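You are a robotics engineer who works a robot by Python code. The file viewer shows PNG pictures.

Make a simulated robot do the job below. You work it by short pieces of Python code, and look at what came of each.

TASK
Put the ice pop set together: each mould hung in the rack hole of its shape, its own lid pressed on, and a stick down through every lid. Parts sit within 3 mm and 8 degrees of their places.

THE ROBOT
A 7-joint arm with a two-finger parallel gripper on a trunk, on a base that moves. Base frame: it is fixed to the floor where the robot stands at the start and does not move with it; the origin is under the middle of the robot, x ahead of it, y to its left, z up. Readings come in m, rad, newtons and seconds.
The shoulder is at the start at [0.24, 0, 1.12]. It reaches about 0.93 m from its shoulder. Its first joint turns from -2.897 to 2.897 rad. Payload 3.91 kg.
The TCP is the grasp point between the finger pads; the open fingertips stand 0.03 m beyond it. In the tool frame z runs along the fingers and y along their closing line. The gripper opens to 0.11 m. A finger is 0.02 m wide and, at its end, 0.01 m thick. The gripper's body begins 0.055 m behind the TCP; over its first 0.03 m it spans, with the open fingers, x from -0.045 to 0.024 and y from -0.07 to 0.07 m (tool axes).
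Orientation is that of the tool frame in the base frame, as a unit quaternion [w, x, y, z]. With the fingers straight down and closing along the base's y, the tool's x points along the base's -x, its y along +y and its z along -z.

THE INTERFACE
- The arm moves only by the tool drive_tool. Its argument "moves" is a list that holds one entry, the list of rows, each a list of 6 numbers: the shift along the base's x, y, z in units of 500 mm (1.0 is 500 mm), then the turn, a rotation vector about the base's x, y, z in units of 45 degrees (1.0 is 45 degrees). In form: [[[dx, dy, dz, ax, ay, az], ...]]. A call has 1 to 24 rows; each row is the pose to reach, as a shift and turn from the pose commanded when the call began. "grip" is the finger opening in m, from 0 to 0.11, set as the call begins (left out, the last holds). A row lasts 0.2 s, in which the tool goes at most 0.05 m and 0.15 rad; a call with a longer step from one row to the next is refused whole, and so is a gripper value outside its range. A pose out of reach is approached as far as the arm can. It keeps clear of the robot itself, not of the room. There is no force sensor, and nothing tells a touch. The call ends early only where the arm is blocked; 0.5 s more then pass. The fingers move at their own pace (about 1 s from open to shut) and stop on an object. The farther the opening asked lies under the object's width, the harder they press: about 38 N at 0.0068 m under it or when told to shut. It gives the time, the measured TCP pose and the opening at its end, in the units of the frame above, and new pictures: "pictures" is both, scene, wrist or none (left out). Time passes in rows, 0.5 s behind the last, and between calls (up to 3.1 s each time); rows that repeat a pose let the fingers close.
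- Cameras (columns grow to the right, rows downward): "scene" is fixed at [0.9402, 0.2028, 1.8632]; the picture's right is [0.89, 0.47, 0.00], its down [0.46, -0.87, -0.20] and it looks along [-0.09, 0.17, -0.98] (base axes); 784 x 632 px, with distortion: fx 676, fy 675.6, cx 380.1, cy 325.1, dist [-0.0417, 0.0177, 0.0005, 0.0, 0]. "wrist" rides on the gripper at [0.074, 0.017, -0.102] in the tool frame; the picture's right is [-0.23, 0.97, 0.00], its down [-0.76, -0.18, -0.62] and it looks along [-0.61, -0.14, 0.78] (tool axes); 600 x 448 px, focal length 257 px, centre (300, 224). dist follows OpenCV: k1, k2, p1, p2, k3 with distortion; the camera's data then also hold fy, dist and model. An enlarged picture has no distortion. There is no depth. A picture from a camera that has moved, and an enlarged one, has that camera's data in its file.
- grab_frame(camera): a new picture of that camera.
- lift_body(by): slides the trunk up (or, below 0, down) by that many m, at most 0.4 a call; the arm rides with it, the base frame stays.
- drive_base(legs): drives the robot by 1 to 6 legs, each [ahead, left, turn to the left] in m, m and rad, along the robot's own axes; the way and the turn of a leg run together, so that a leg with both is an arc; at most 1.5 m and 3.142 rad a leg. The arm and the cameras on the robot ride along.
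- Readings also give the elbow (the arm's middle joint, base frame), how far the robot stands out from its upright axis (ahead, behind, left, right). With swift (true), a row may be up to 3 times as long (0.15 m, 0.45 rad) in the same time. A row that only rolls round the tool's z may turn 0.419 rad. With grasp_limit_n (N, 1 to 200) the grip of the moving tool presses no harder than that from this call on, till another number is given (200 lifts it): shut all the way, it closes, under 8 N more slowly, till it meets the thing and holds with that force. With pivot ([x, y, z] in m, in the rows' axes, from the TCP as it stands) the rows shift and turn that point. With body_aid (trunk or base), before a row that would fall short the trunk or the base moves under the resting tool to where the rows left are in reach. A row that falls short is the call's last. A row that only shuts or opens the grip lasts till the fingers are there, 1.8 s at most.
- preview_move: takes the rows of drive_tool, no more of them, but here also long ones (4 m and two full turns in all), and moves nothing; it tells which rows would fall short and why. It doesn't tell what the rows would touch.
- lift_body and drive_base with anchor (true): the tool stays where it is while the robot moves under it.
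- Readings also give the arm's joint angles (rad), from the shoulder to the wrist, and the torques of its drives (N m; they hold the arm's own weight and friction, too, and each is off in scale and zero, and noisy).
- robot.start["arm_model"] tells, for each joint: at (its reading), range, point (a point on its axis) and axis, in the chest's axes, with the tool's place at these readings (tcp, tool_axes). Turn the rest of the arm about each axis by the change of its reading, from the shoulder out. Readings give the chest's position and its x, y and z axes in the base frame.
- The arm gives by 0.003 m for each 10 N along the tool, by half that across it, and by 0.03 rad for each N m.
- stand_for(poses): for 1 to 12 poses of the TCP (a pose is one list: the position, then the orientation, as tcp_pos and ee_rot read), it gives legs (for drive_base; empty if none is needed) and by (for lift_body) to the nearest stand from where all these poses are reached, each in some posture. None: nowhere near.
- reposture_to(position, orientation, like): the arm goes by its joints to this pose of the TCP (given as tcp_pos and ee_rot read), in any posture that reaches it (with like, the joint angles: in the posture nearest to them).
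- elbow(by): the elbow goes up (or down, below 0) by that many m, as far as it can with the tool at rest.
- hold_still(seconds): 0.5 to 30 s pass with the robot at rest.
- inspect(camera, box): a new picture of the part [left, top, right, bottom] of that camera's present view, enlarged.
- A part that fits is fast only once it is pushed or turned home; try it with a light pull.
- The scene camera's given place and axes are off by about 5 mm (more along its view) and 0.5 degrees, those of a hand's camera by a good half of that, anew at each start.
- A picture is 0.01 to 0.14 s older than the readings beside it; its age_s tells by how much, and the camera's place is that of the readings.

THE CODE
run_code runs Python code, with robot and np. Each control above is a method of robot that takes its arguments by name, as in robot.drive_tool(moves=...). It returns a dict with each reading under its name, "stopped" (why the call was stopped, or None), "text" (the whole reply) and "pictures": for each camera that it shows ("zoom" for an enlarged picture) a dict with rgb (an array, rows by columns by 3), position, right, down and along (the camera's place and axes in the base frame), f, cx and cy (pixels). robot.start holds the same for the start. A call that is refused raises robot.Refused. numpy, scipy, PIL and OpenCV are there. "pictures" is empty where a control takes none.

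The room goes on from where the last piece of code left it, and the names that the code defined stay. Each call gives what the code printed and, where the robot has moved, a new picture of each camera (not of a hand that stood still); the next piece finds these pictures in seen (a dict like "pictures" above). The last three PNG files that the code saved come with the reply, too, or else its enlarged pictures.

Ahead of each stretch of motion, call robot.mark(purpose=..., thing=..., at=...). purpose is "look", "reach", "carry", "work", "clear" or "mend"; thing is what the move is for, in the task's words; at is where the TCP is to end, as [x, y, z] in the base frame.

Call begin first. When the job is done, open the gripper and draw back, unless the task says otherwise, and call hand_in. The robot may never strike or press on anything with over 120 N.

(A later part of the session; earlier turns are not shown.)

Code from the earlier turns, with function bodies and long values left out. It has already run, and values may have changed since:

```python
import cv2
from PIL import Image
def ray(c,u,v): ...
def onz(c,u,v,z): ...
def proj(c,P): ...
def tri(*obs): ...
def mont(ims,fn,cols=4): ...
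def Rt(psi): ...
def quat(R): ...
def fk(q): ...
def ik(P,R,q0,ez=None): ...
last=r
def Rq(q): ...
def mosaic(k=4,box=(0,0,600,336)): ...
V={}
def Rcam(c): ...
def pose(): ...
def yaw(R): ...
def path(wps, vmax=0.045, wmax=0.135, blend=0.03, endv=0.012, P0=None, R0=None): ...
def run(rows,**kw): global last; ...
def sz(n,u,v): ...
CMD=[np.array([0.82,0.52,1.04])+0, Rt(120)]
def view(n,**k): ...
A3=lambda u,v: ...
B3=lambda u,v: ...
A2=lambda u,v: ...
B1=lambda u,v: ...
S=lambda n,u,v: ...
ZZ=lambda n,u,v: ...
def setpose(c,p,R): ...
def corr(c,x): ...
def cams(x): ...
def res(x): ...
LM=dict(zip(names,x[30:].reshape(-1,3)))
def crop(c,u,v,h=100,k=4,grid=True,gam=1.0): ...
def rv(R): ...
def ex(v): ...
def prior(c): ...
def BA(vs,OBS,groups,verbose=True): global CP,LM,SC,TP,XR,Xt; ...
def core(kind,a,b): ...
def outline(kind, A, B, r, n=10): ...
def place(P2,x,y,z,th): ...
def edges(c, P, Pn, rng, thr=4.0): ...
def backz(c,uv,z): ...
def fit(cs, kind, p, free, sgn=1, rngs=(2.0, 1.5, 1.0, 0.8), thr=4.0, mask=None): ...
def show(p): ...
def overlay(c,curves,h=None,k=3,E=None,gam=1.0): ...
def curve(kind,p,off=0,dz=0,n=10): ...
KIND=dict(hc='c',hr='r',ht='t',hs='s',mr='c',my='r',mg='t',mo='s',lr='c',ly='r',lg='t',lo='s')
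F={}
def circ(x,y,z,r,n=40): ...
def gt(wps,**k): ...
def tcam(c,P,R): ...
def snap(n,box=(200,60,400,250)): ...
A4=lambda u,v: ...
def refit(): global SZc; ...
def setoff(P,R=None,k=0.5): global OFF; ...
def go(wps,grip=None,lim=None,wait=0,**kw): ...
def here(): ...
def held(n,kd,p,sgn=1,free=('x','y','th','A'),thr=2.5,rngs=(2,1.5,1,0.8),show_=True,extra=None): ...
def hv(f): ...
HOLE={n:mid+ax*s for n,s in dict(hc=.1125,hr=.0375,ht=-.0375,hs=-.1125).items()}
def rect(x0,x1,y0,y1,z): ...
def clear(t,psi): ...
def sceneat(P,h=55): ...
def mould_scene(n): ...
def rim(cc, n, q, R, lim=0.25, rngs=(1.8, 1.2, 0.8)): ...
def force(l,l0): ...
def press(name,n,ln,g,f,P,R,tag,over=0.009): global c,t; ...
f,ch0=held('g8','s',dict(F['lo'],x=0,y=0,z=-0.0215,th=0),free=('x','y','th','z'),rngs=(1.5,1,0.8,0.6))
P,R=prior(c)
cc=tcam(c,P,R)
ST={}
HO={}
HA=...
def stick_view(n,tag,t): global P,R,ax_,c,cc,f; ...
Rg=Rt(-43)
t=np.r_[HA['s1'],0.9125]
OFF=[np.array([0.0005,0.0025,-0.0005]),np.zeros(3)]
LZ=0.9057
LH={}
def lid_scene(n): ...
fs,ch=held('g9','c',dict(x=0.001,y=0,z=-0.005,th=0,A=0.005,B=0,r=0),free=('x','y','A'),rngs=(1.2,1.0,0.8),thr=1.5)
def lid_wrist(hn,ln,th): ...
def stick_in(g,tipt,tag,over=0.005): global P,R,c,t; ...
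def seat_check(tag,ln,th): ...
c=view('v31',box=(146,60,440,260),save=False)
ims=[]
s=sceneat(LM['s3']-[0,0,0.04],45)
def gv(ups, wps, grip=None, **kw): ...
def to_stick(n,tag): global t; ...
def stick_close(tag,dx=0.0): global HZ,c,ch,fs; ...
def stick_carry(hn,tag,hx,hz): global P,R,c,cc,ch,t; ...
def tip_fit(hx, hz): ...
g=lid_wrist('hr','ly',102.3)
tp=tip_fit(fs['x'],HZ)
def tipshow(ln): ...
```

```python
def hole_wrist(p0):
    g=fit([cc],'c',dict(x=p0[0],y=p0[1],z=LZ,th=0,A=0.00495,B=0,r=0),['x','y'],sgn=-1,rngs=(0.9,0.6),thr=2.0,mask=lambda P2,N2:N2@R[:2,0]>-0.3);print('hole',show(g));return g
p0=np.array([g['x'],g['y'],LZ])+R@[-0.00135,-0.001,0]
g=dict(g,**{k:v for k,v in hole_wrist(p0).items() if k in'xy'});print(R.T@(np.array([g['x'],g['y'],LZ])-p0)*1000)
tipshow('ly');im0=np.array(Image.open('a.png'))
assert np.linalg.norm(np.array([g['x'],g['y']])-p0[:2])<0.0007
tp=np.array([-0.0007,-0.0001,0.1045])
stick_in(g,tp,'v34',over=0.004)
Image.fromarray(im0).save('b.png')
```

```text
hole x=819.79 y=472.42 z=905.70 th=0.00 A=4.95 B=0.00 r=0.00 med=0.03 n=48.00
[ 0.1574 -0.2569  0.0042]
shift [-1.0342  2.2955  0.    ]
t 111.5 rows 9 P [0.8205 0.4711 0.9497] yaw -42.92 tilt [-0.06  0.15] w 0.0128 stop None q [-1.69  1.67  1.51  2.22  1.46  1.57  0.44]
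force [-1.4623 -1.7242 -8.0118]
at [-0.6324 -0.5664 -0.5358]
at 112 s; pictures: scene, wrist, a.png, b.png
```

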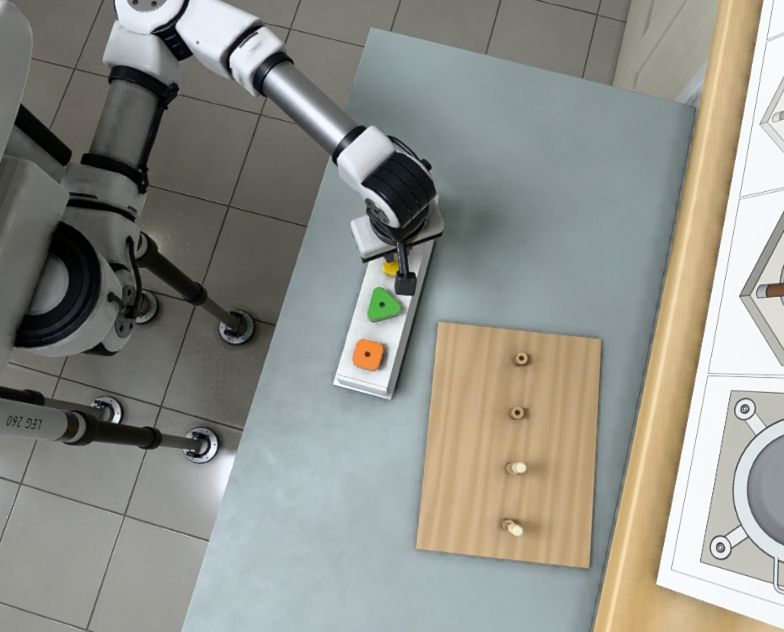

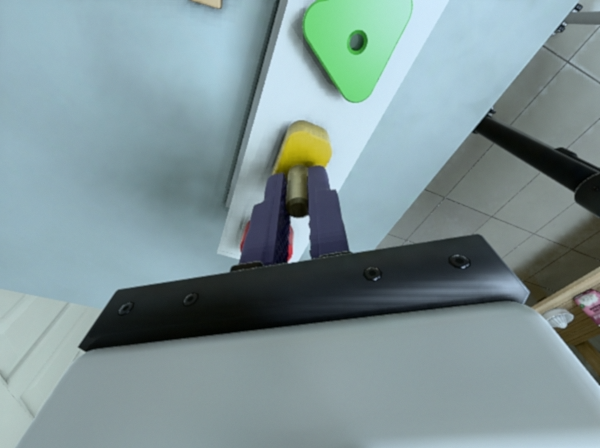

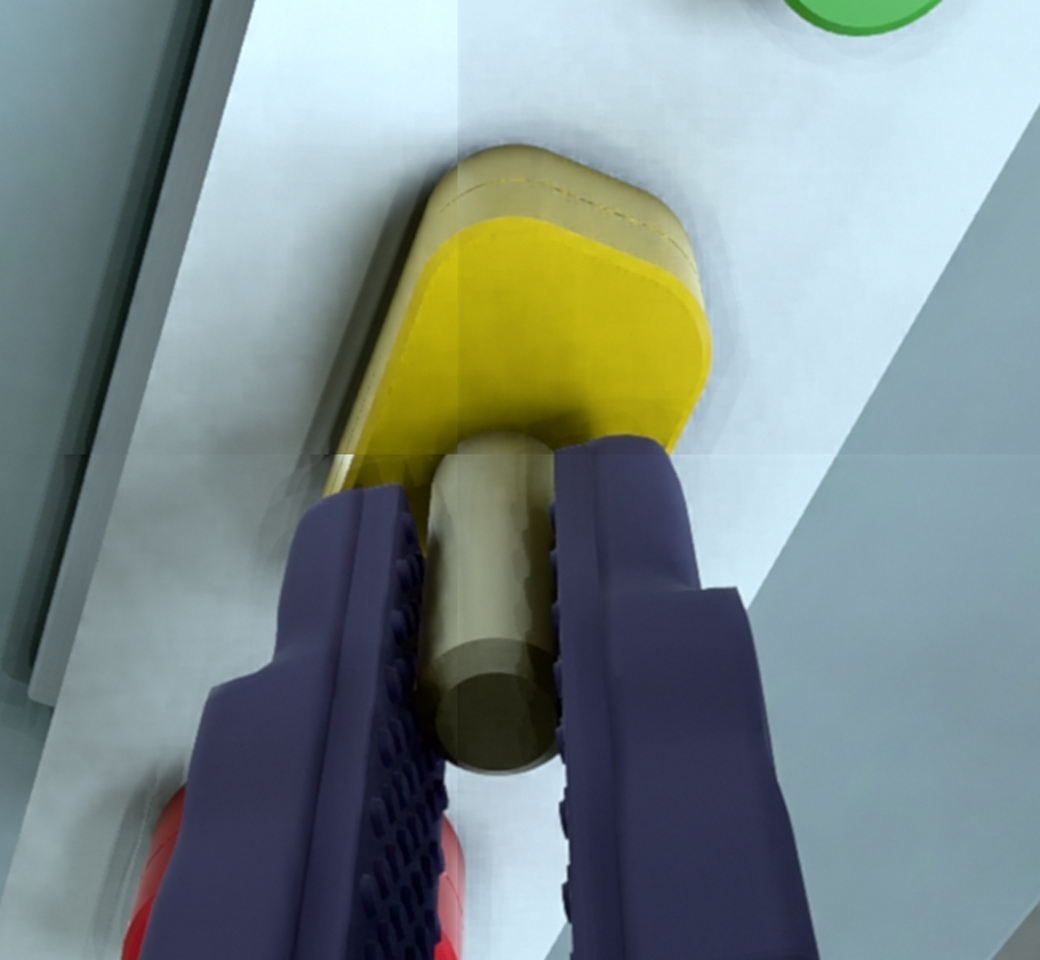

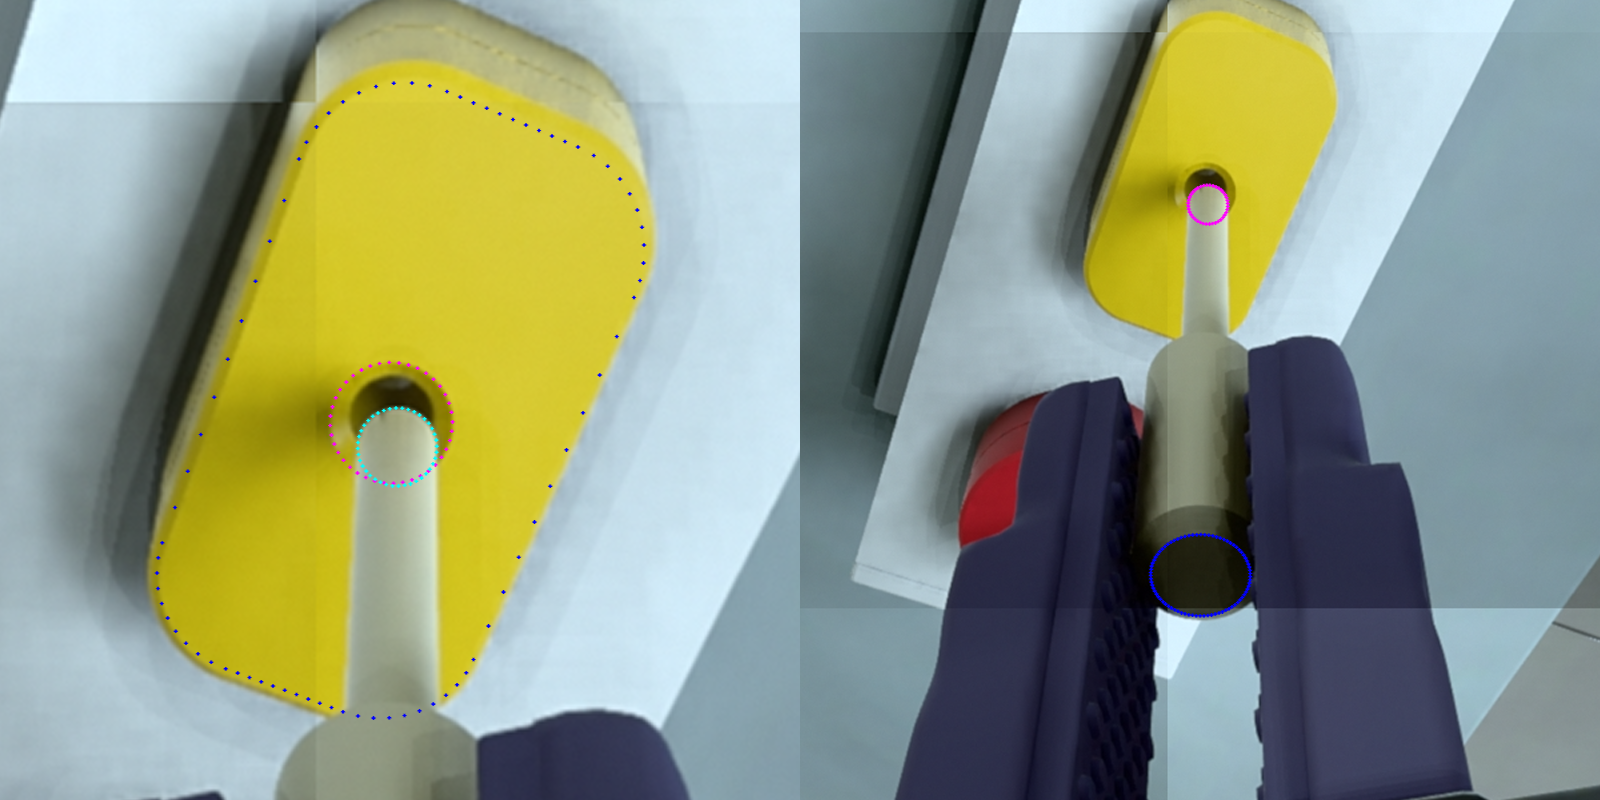

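```python
def remeasure(n):
    s=sceneat(LM[n]-[0,0,0.04],45);ST[n]=fit([s],'c',dict(ST[n],A=0.005),['x','y'],rngs=(0.8,0.6),thr=1.5)
    away=(LM[n]-SC[0])[:2];away/=np.linalg.norm(away)
    q=fit([s],'c',dict(x=HA[n][0],y=HA[n][1],z=0.8366,th=0,A=0.0088,B=0,r=0),['x','y'],rngs=(1,0.6),thr=1.5,mask=lambda P2,N2:N2@away<0.4)
    d=np.array([ST[n]['x']-q['x'],ST[n]['y']-q['y']]);print(n,show(ST[n]),'holder moved',(np.array([q['x'],q['y']])-HA[n])*1000,'lean',d*1000,np.degrees(np.arctan2(d[1],d[0])).round())
    HA[n]=np.array([q['x'],q['y']]);return ST[n]['med']
assert remeasure('s3')<0.1
remeasure('s4')
robot.mark(purpose='clear',thing='stick',at=list(t))
go([],grip=0.032,wait=1)
Rg=Rt(-115)
to_stick('s3','v35')
```

```text
s3 x=1112.92 y=279.84 z=906.56 th=0.00 A=5.00 B=0.00 r=0.00 med=0.03 n=68.00 holder moved [ 0.0244 -0.0275] lean [-2.2207  1.4145] 148.0
s4 x=1145.17 y=201.20 z=906.54 th=0.00 A=5.00 B=0.00 r=0.00 med=0.02 n=67.00 holder moved [-0.0181  0.0321] lean [0.3309 0.1928] 30.0
t 112.4 rows 1 P [0.8196 0.4715 0.9468] yaw -42.92 tilt [0.04 0.11] w 0.0316 stop None q [-1.7   1.66  1.51  2.22  1.46  1.56  0.44]
   read-cmd mm [0.2 2.  0.5] deg [ 0.11 -0.04  0.08]
t 116.5 rows 18 P [1.1153 0.2773 0.9106] yaw -114.91 tilt [-0.16  0.03] w 0.0316 stop None q [-0.69  1.61  1.61  1.53  1.53  1.54  1.38]
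   read-cmd mm [ 1.   0.4 -2.9]
[1.1155 0.2776 0.9115] -114.8665940195748 [ 0.3134 -0.8435 -0.9828]
x=1113.72 y=280.97 z=906.56 th=0.00 A=5.04 B=0.00 r=0.00 med=0.04 n=75.00
top in tool [-2.343   2.986   4.9653] axis in tool [-1.9918  0.3884]
at 116 s; pictures: scene, wrist, a.png
```

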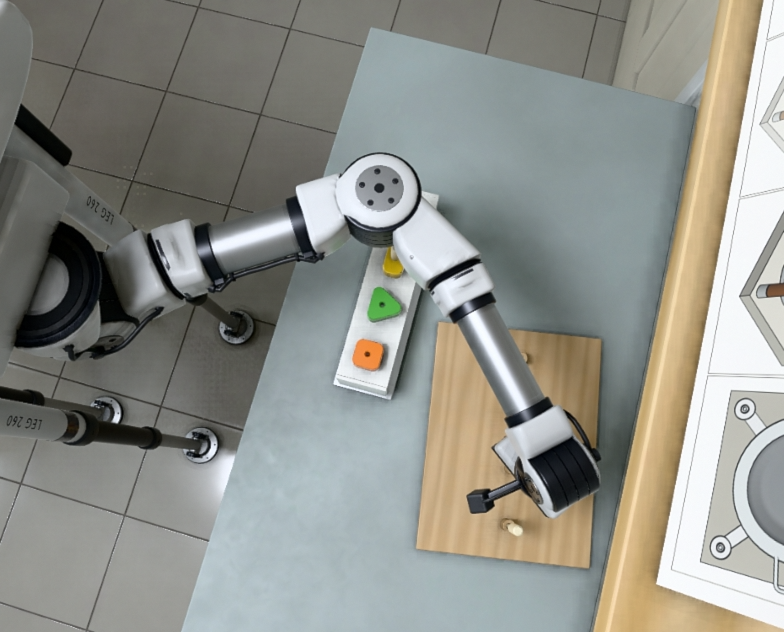

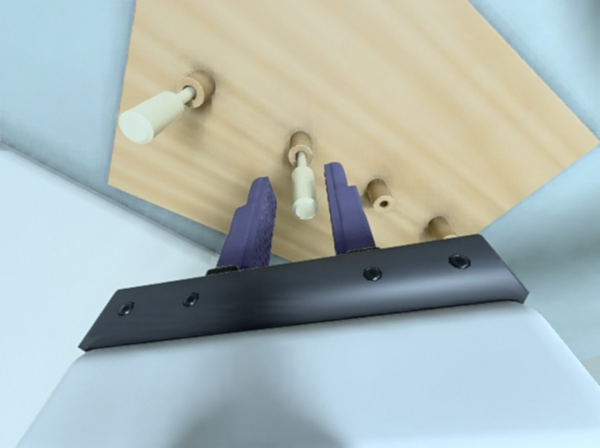

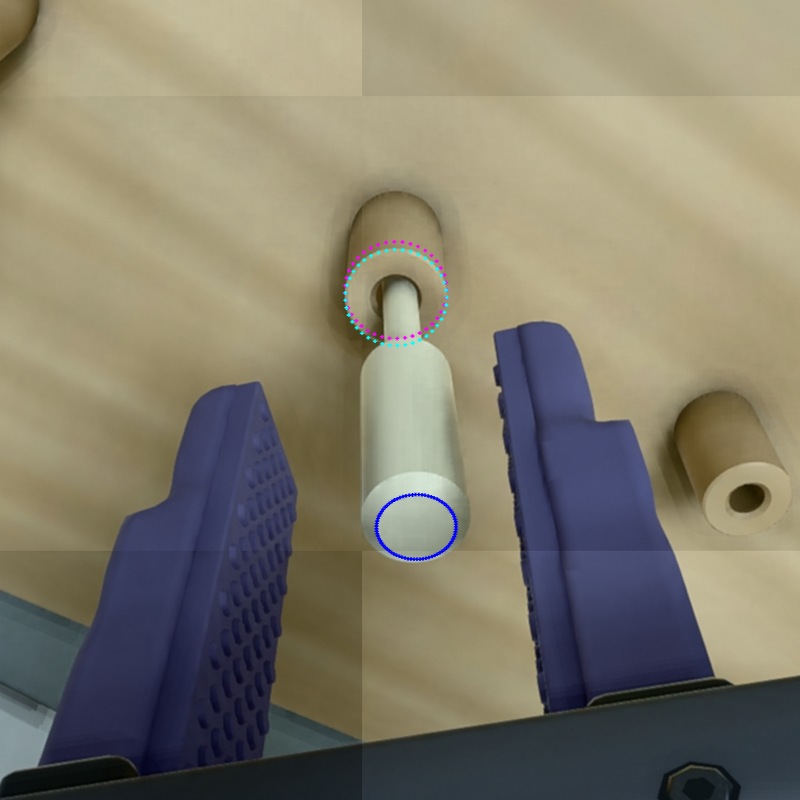

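```python
stick_close('g11',0.0002)
stick_carry('ht','v36',fs['x'],HZ)
g=lid_wrist('ht','lg',12.4);tp=tip_fit(fs['x'],HZ)
g2=hole_wrist([g['x'],g['y']]);g.update(x=g2['x'],y=g2['y'])
tipshow('lg')
```

```text
t 118.3 rows 2 P [1.1143 0.2789 0.9106] yaw -114.91 tilt [-0.06  0.1 ] w 0.013 stop None q [-0.69  1.61  1.61  1.54  1.53  1.54  1.38]
held x=-0.25 y=0.36 z=-4.96 th=0.00 A=5.00 B=0.00 r=0.00 med=0.05 n=79.00
t 121.3 rows 13 P [0.8359 0.397  1.0189] yaw -114.91 tilt [-0.06  0.1 ] w 0.013 stop None q [-1.57  1.73  1.3   2.29  1.27  1.67  1.47]
   read-cmd mm [ 0.4  3.4 -1.8]
[0.8359 0.3974 1.0195] -114.93885842800158 [-0.3756  1.2922 68.8526]
lid x=837.41 y=397.76 z=905.70 th=13.66 A=17.80 B=18.00 r=8.25 med=0.24 n=53.00 [-1.6807 -0.3163  0.0006]
tip x=-0.39 y=0.42 z=-103.96 th=0.00 A=3.10 B=0.00 r=0.00 med=0.03 n=39.00
hole x=837.63 y=398.15 z=905.70 th=0.00 A=4.95 B=0.00 r=0.00 med=0.03 n=48.00
at 121 s; pictures: scene, wrist, a.png
```

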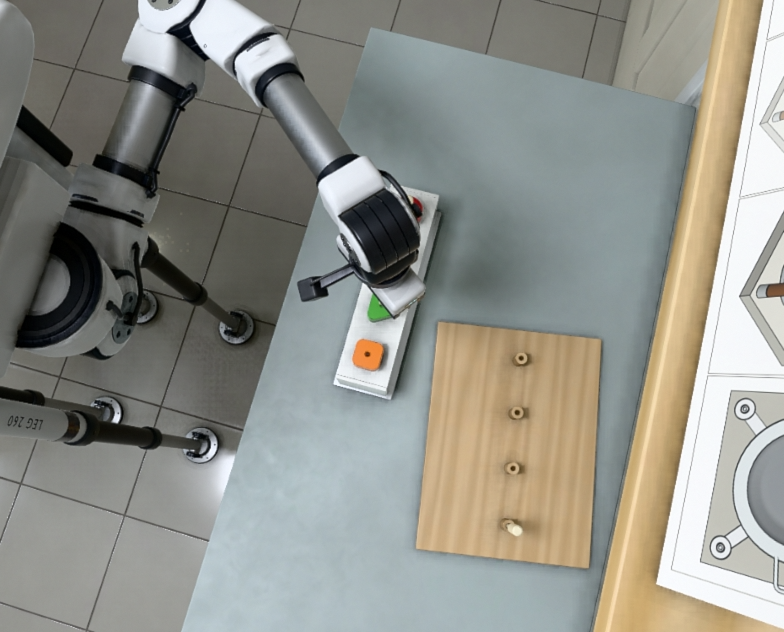

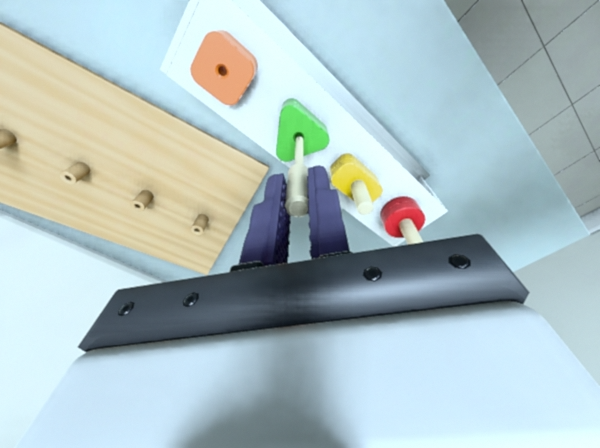

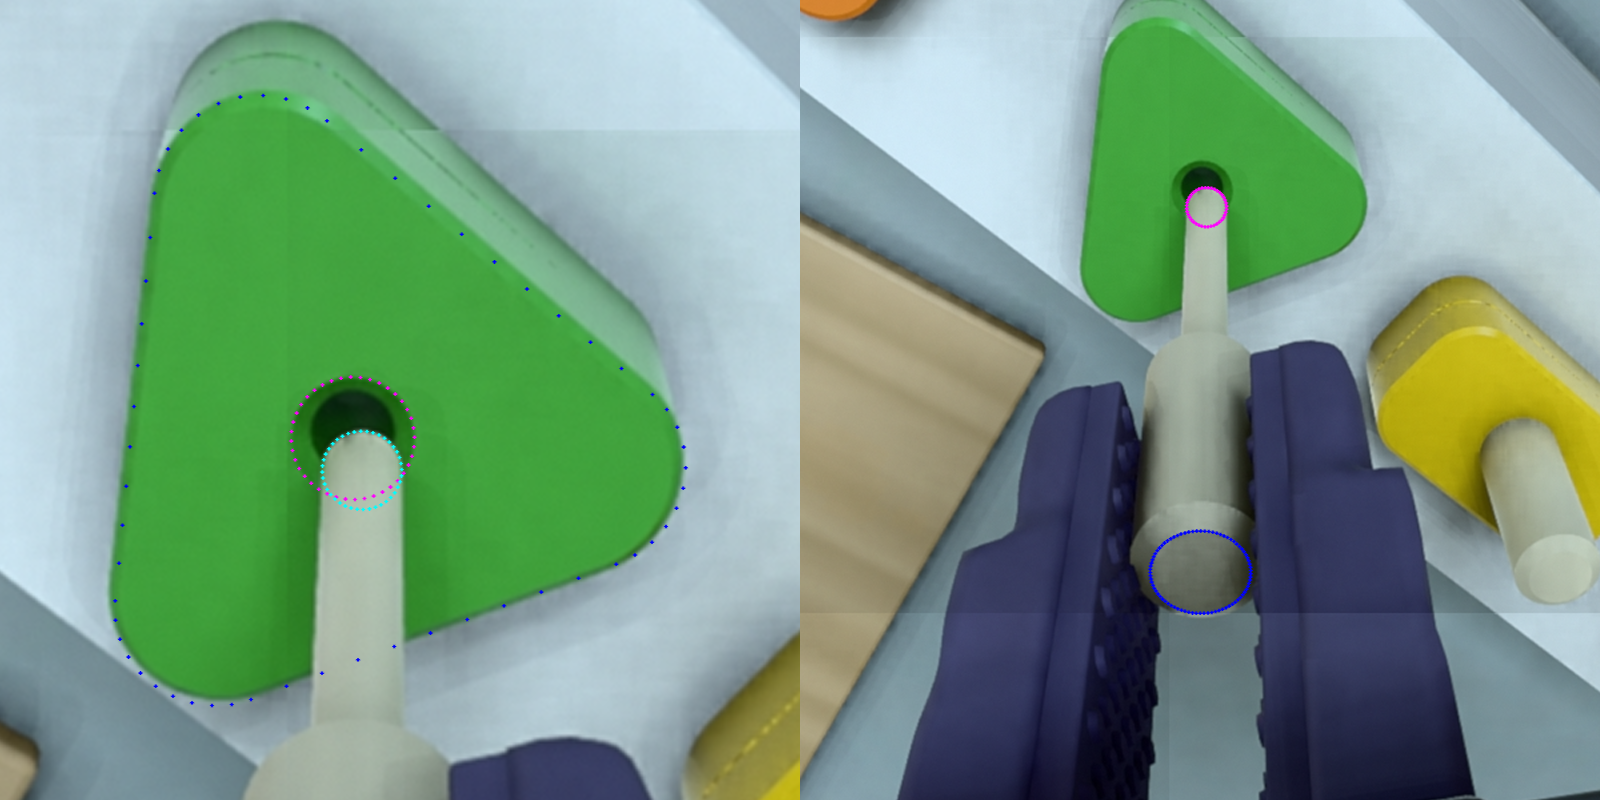

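```python
stick_in(g,tp,'v37',over=0.004)
remeasure('s4')
```

```text
shift [1.2871 0.3802 0.    ]
t 123.4 rows 9 P [0.8371 0.3964 0.9491] yaw -114.91 tilt [-0.41  0.01] w 0.013 stop None q [-1.56  1.66  1.48  2.33  1.44  1.59  1.46]
force [ 1.0031 -3.7459 -6.3453]
at [-0.0903 -0.7526 -1.2185]
s4 x=1144.60 y=200.90 z=906.54 th=0.00 A=5.00 B=0.00 r=0.00 med=0.02 n=65.00 holder moved [-0.2989 -0.1466] lean [0.0538 0.0395] 36.0
at 123 s; pictures: scene, wrist, a.png
```

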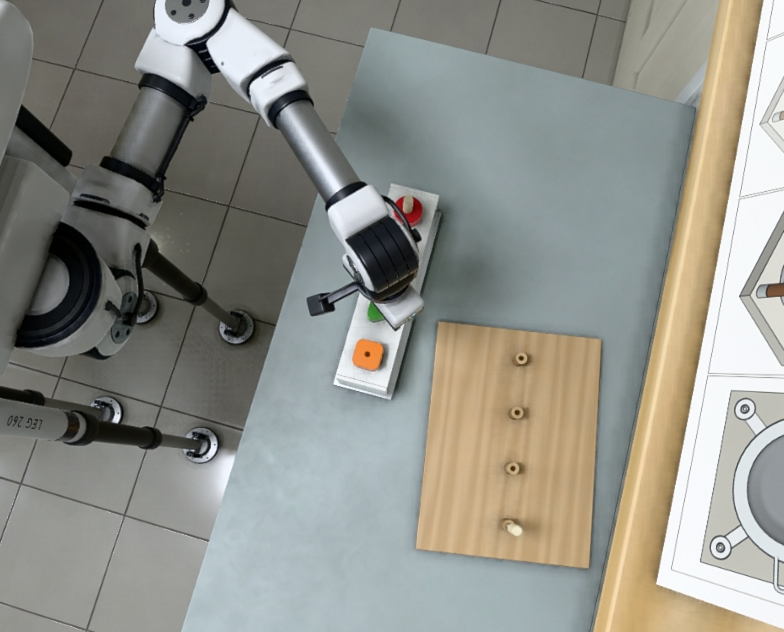

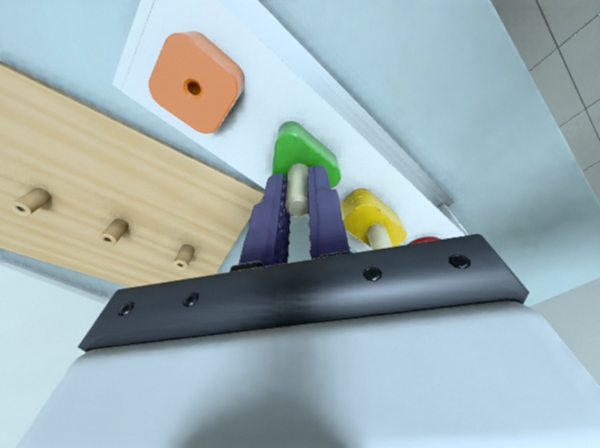

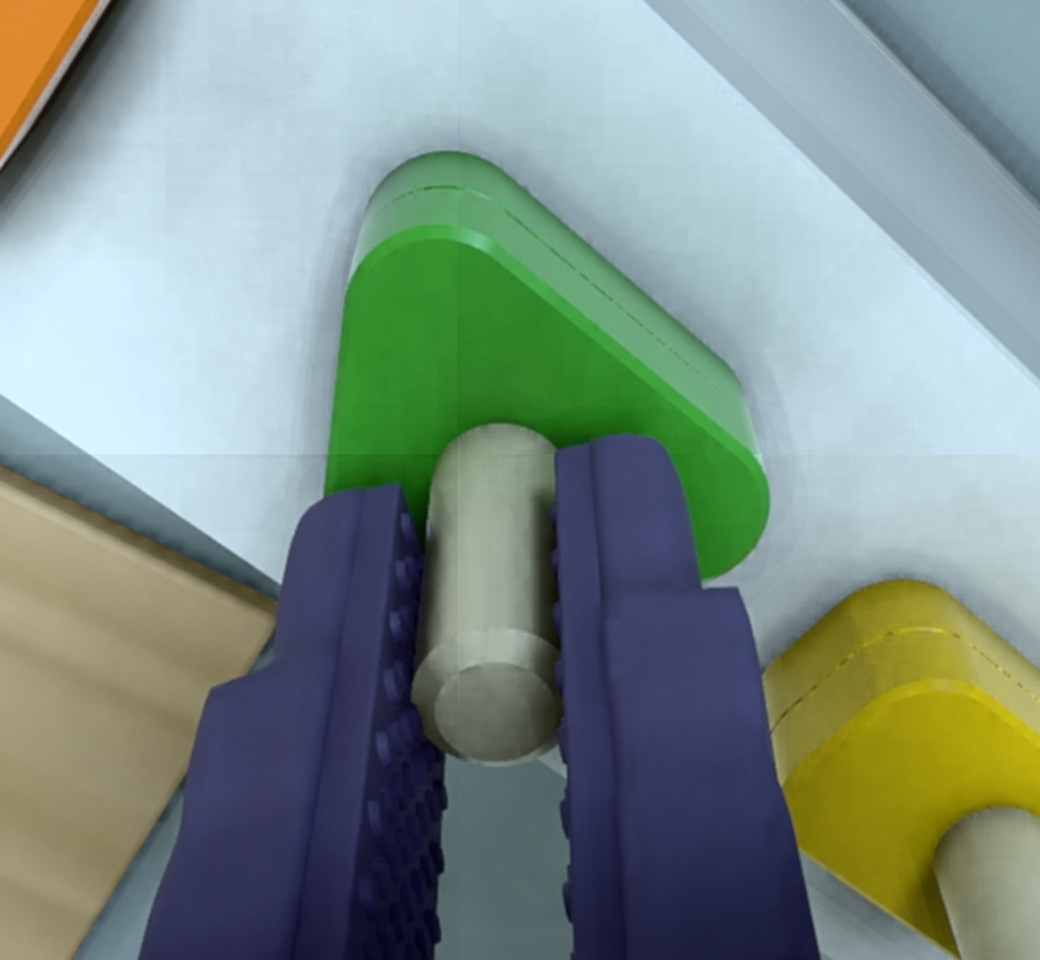

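```python
robot.mark(purpose='clear',thing='stick',at=list(t))
go([],grip=0.032,wait=1)
to_stick('s4','v38')
```

```text
t 124.4 rows 1 P [0.8379 0.3965 0.946 ] yaw -114.91 tilt [0.1  0.06] w 0.0319 stop None q [-1.56  1.65  1.48  2.33  1.45  1.58  1.45]
   read-cmd mm [ 1.1  2.5 -1.8] deg [ 0.06 -0.1   0.09]
t 127.7 rows 14 P [1.1449 0.202  0.9113] yaw -114.91 tilt [0.1  0.06] w 0.0319 stop None q [-0.5   1.65  1.65  1.43  1.48  1.5   1.3 ]
   read-cmd mm [ 1.2  2.6 -2.2]
[1.1446 0.202  0.9117] -114.88354823098751 [ 0.0862  1.0972 -0.7639]
x=1144.66 y=201.92 z=906.54 th=0.00 A=4.99 B=0.00 r=0.00 med=0.05 n=79.00
top in tool [ 0.0295 -0.0438  5.1979] axis in tool [ 0.0773 -0.0177]
at 128 s; pictures: scene, wrist, a.png
```

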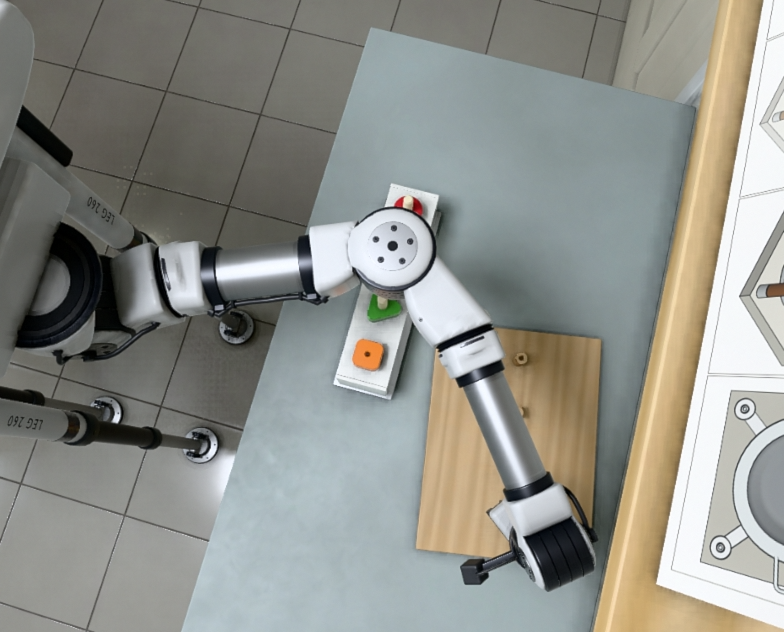

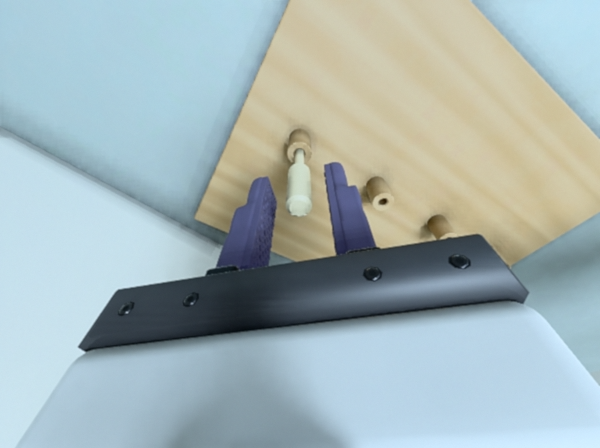

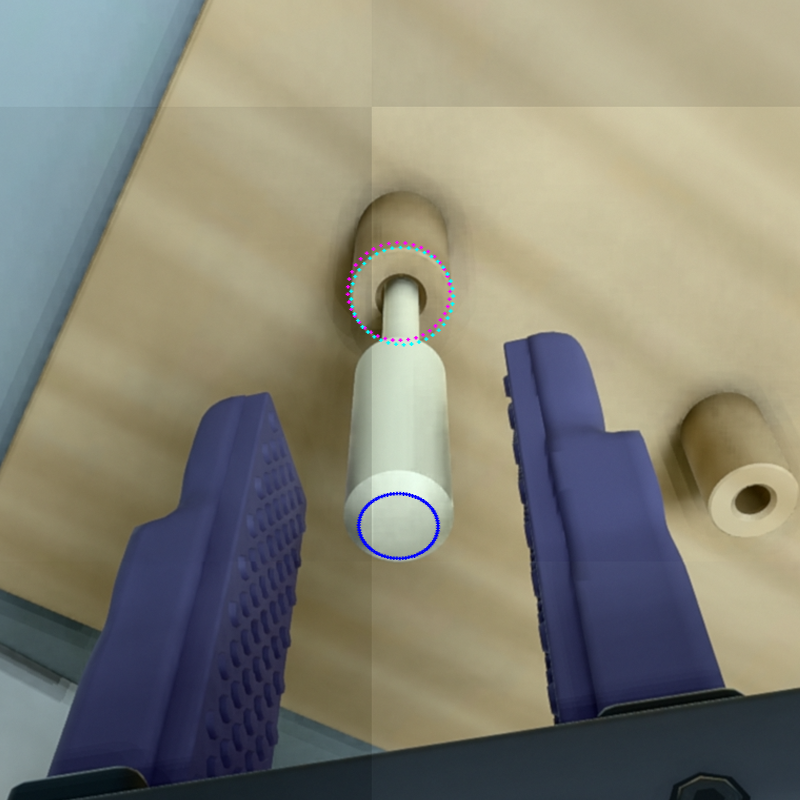

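```python
go([],grip=0.0,lim=25,wait=1);HZ=0.0052
if last['gripper_width']>0.0142: go([],grip=0.0,wait=1)
c=view('g12',box=(146,60,440,260),save=False)
fs,ch=held('g12','c',dict(x=0,y=0,z=-HZ,th=0,A=0.005,B=0,r=0),free=('x','y'),rngs=(1.2,0.8),thr=1.5)
assert 0.011<last['gripper_width']<0.0142
stick_carry('hs','v39',fs['x'],HZ)
g=lid_wrist('hs','lo',12.3);tp=tip_fit(fs['x'],HZ)
g2=hole_wrist([g['x'],g['y']]);g.update(x=g2['x'],y=g2['y'])
tipshow('lo')
```

```text
t 128.9 rows 1 P [1.1448 0.202  0.9112] yaw -114.91 tilt [0.1  0.06] w 0.0128 stop None q [-0.5   1.65  1.65  1.43  1.49  1.5   1.3 ]
   read-cmd mm [ 1.1  2.6 -2.3] deg [ 0.06 -0.1   0.09]
held x=-0.52 y=0.20 z=-5.20 th=0.00 A=5.00 B=0.00 r=0.00 med=0.04 n=80.00
t 132.2 rows 14 P [0.8489 0.32   1.0194] yaw -114.91 tilt [0.1  0.06] w 0.0128 stop None q [-1.4   1.73  1.28  2.37  1.25  1.66  1.22]
   read-cmd mm [-1.1  0.4 -1.5]
[0.8485 0.3209 1.0198] -114.9263414600407 [-2.3564 -1.1959 68.8839]
lid x=851.34 y=322.19 z=905.70 th=12.29 A=19.53 B=20.30 r=8.75 med=0.10 n=79.00 [ 0.2321 -0.4473 -0.0004]
tip x=-0.29 y=0.45 z=-104.20 th=0.00 A=3.10 B=0.00 r=0.00 med=0.03 n=39.00
hole x=851.60 y=322.49 z=905.70 th=0.00 A=4.95 B=0.00 r=0.00 med=0.04 n=48.00
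at 132 s; pictures: scene, wrist, a.png
```

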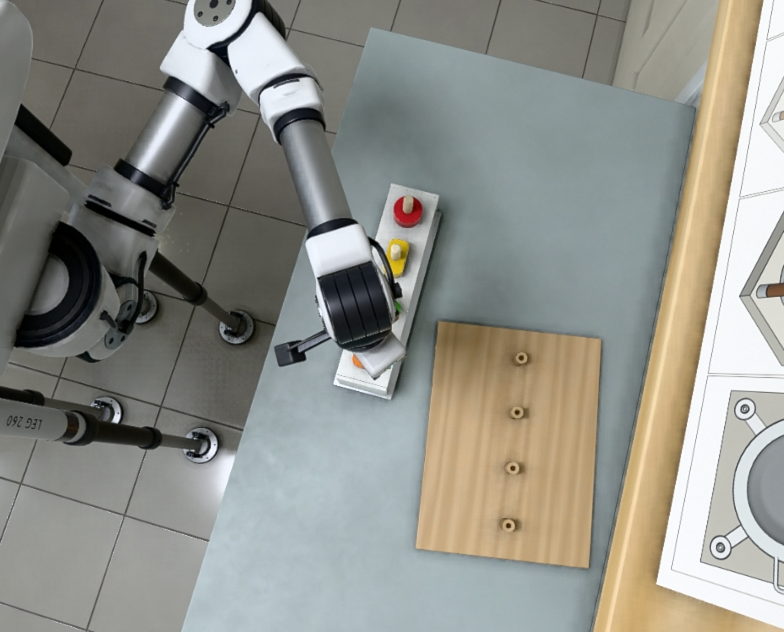

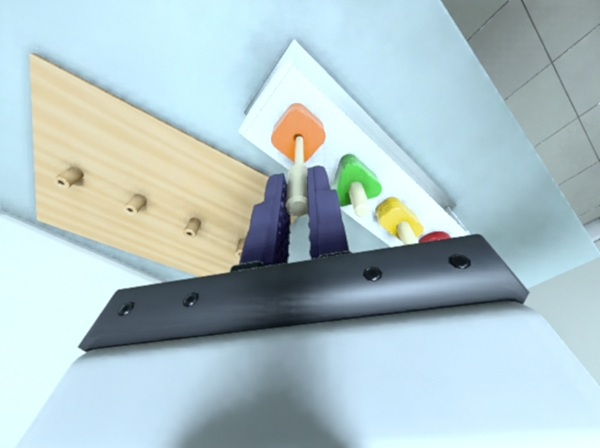

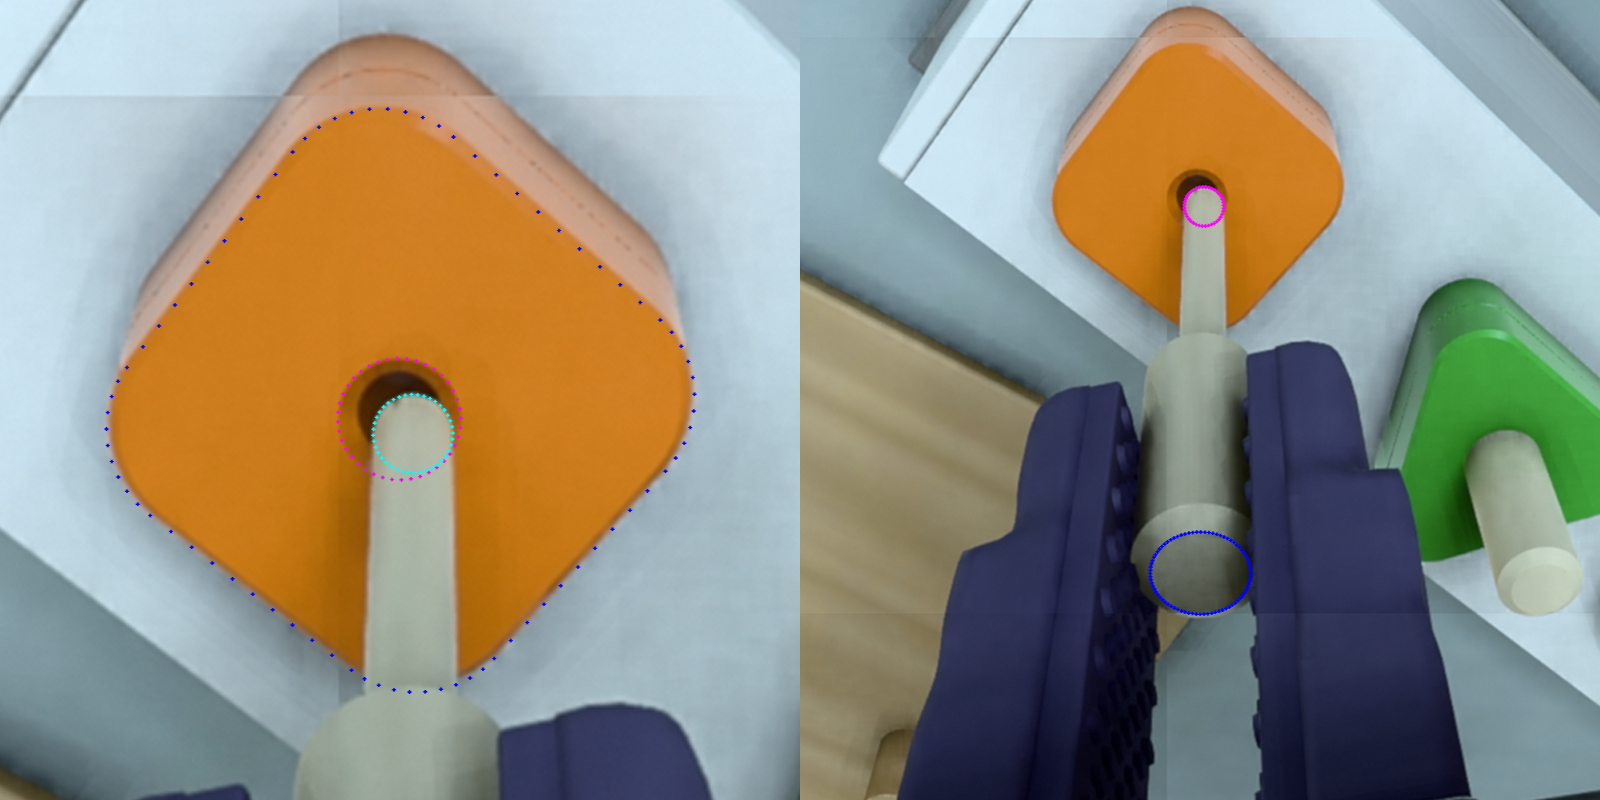

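```python
stick_in(g,tp,'v40',over=0.004)
```

```text
shift [2.4934 1.298  0.    ]
t 134.2 rows 9 P [0.852  0.3224 0.9487] yaw -114.91 tilt [0.19 0.12] w 0.0128 stop None q [-1.39  1.66  1.47  2.4   1.44  1.57  1.21]
force [-3.0506 -0.0289 -7.1709]
at [ 1.9194  1.0935 -1.6922]
at 134 s; pictures: scene, wrist, a.png
```

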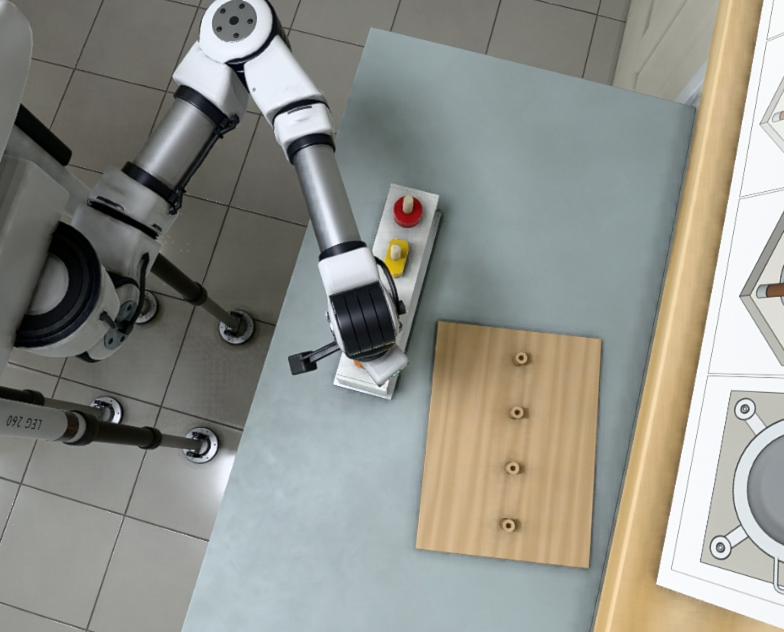

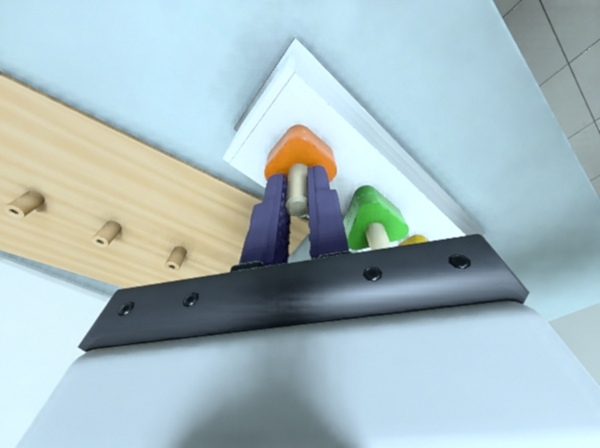

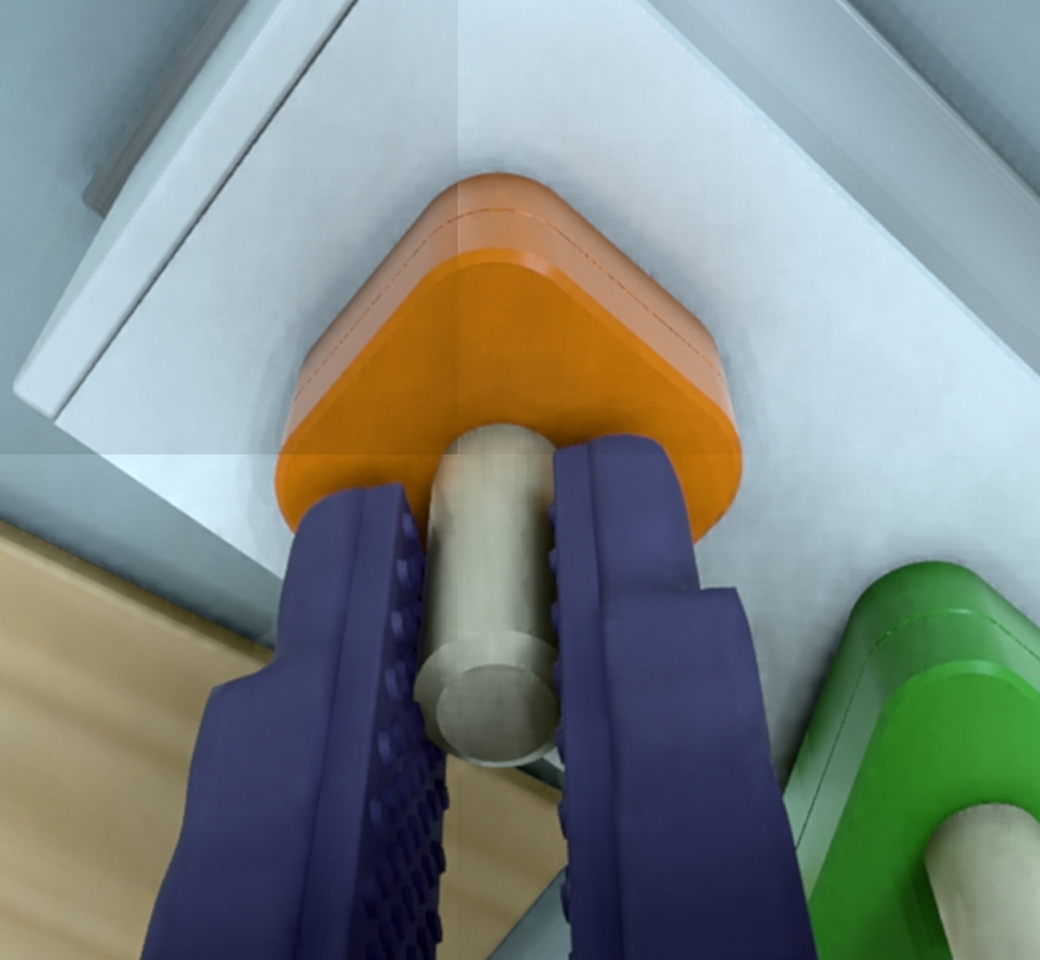

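```python
robot.mark(purpose='clear',thing='stick',at=[0.73,0.47,1.07])
go([],grip=0.08,wait=1)
p0=here()
gv([0.02,0.05],[([p0[0]-0.02,p0[1]+0.02,1.04],None),([0.73,0.47,1.07],Rt(-150))],blend=0.015)
c=view('v41',box=(0,0,600,290),save=False);Image.fromarray(c['rgb'][200:,300:2100]).save('a.png')
z=robot.inspect(camera='scene',box=[300,170,480,410])['pictures']['zoom'];Image.fromarray(z['rgb']).save('b.png')
```

```text
t 135.4 rows 1 P [0.8528 0.325  0.9483] yaw -114.75 tilt [ 0.16 -0.03] w 0.0796 stop None q [-1.39  1.65  1.48  2.4   1.45  1.57  1.21]
   read-cmd mm [0.3 4.1 0.3] deg [-0.04 -0.16  0.25]
t 137.8 rows 10 P [0.7312 0.4702 1.0709] yaw -149.87 tilt [0.22 0.06] w 0.0796 stop None q [-1.98  1.8   1.17  2.29  1.13  1.7   2.46]
   read-cmd mm [ 2.   2.7 -1.1]
at 138 s; pictures: scene, wrist, a.png, b.png
```

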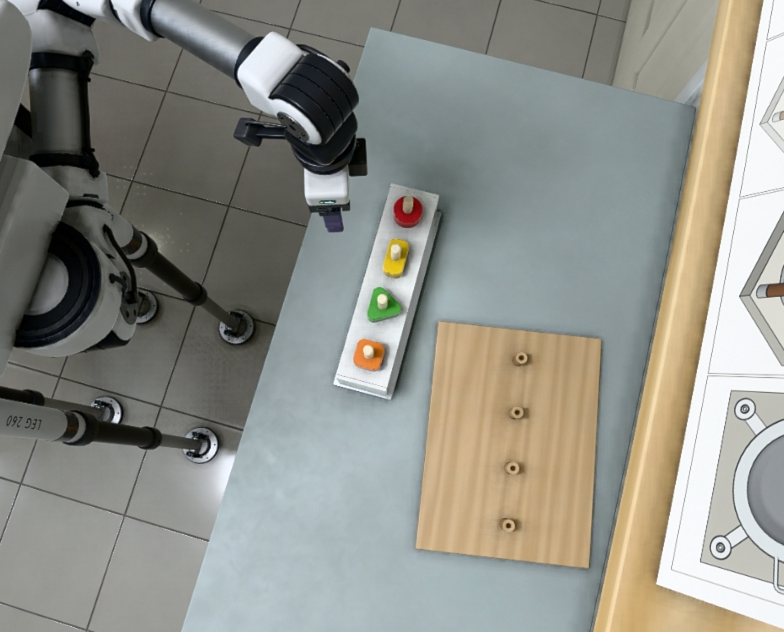

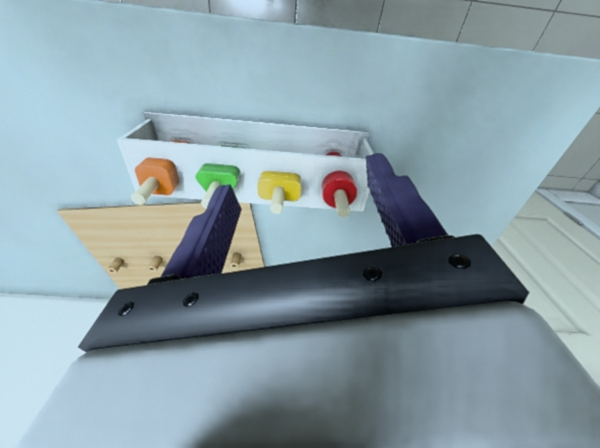

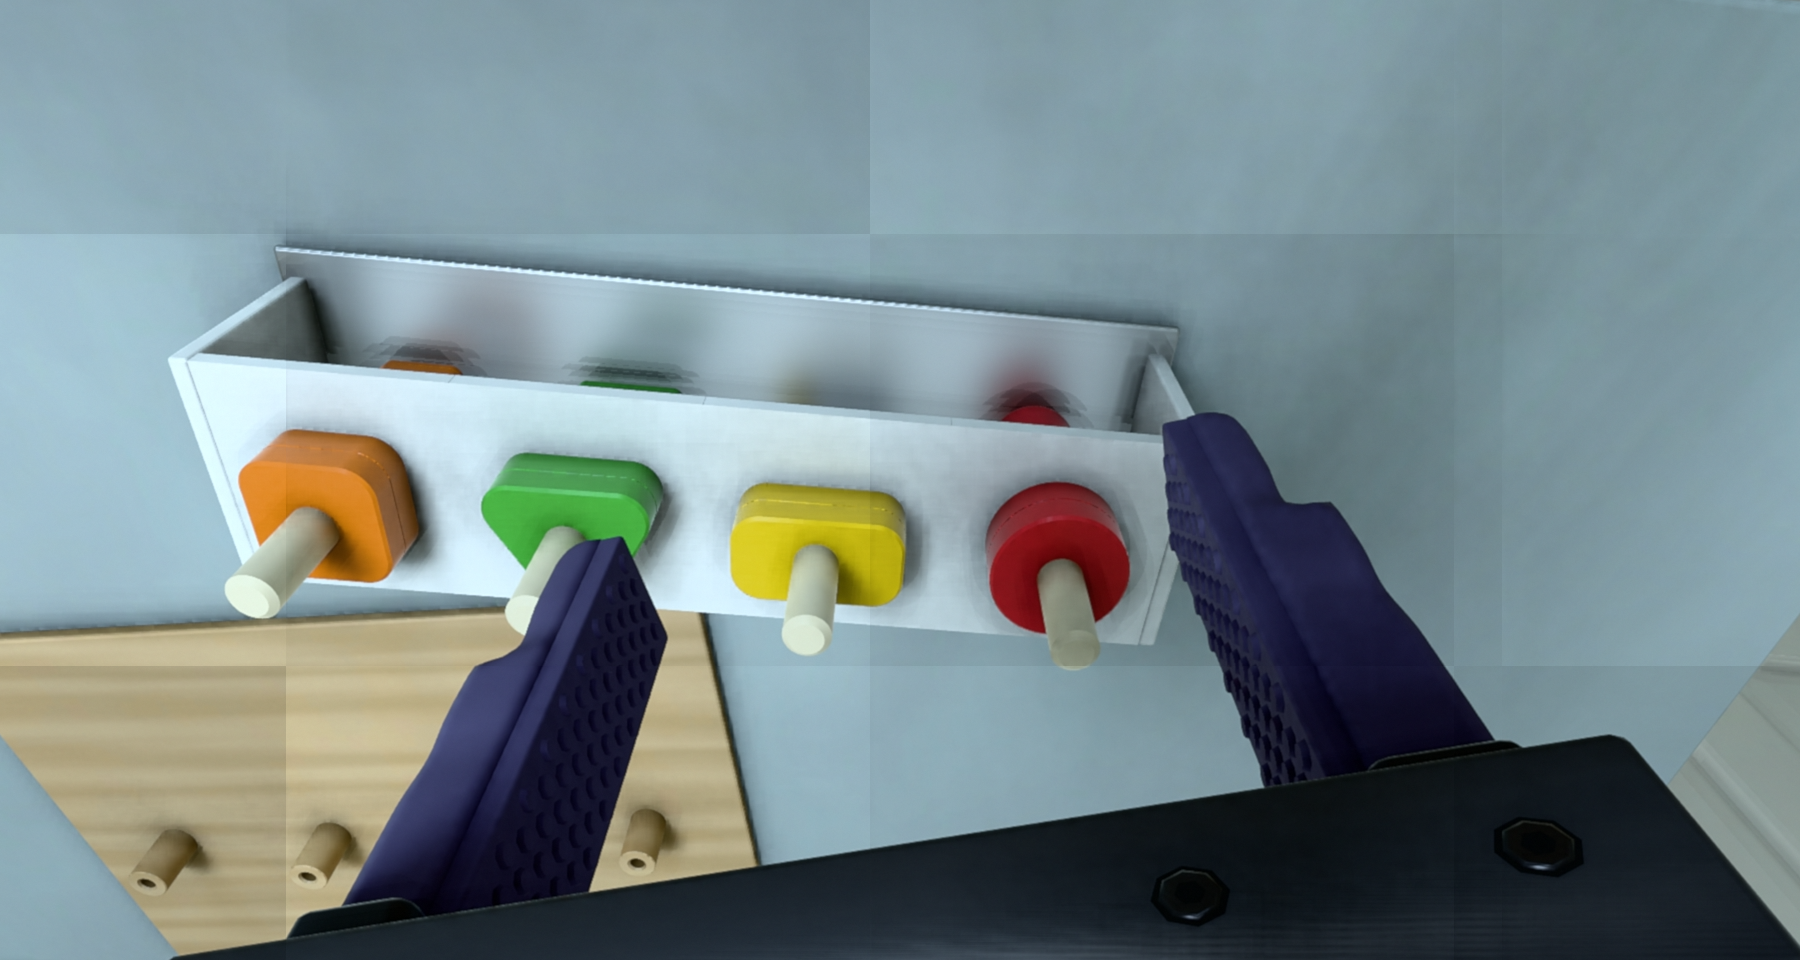

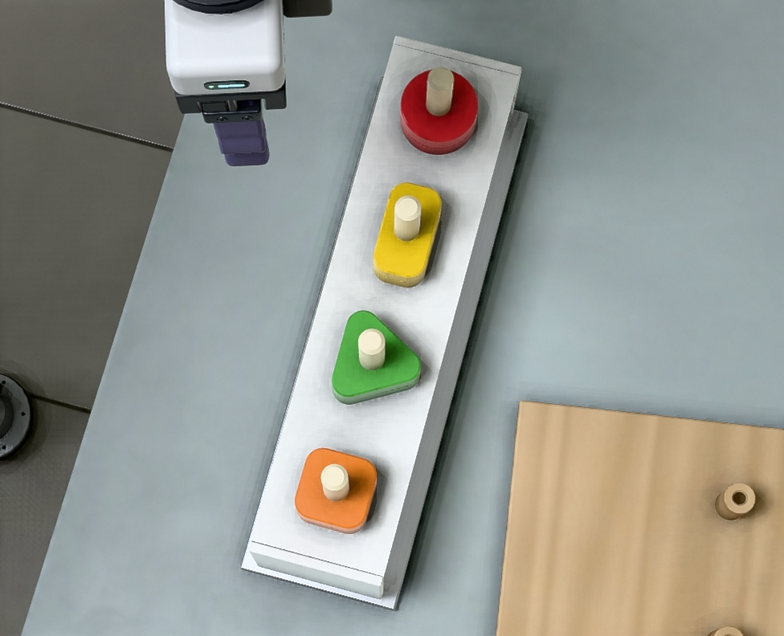

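```python
cw=tcam(V['v41'],*prior(V['v41']));zs=setpose(z,*SC);ims=[]
for hn,ln,th,sp,wp in[('hc','lr',0,(440,79),(1074,650)),('hr','ly',102.26,(407,208),(807,636)),('ht','lg',12.26,(371,341),None),('hs','lo',12.26,(334,477),(253,598))]:
    p=HOLE[hn].copy();p[2]=LZ;s=sceneat(p,45);kd=KIND[ln]
    q=fit([s],kd,dict(F[ln],x=p[0],y=p[1],z=LZ,th=th),['x','y']+([] if kd=='c' else['th']),rngs=(1.8,1.2,0.8),thr=2)
    top=tri((zs,*sp),(cw,wp[0]+300,wp[1]+200))[0] if wp else onz(zs,*sp,LZ+0.04)
    print(hn,'lid off mm',((np.array([q['x'],q['y']])-p[:2])*1000).round(1),'turn %.1f'%(q['th']-th),'stick top rel. lid mm',((top-[q['x'],q['y'],LZ])*1000).round(1))
    ims.append(overlay(s,[curve(kd,q),circ(q['x'],q['y'],LZ,0.007),circ(q['x'],q['y'],LZ+0.04,0.005)],h=230,k=1.6))
mont(ims,'a.png',4)
```

```text
hc lid off mm [ 0.2 -0.8] turn 0.0 stick top rel. lid mm [-1.5  0.1 40.3]
hr lid off mm [0.4 0. ] turn 0.4 stick top rel. lid mm [-0.1  0.2 40. ]
ht lid off mm [ 0.4 -0.3] turn 0.4 stick top rel. lid mm [ 0.2 -0.6 40. ]
hs lid off mm [ 0.4 -0.1] turn -0.6 stick top rel. lid mm [ 1.1  0.8 39. ]
at 138 s; pictures: a.png
```

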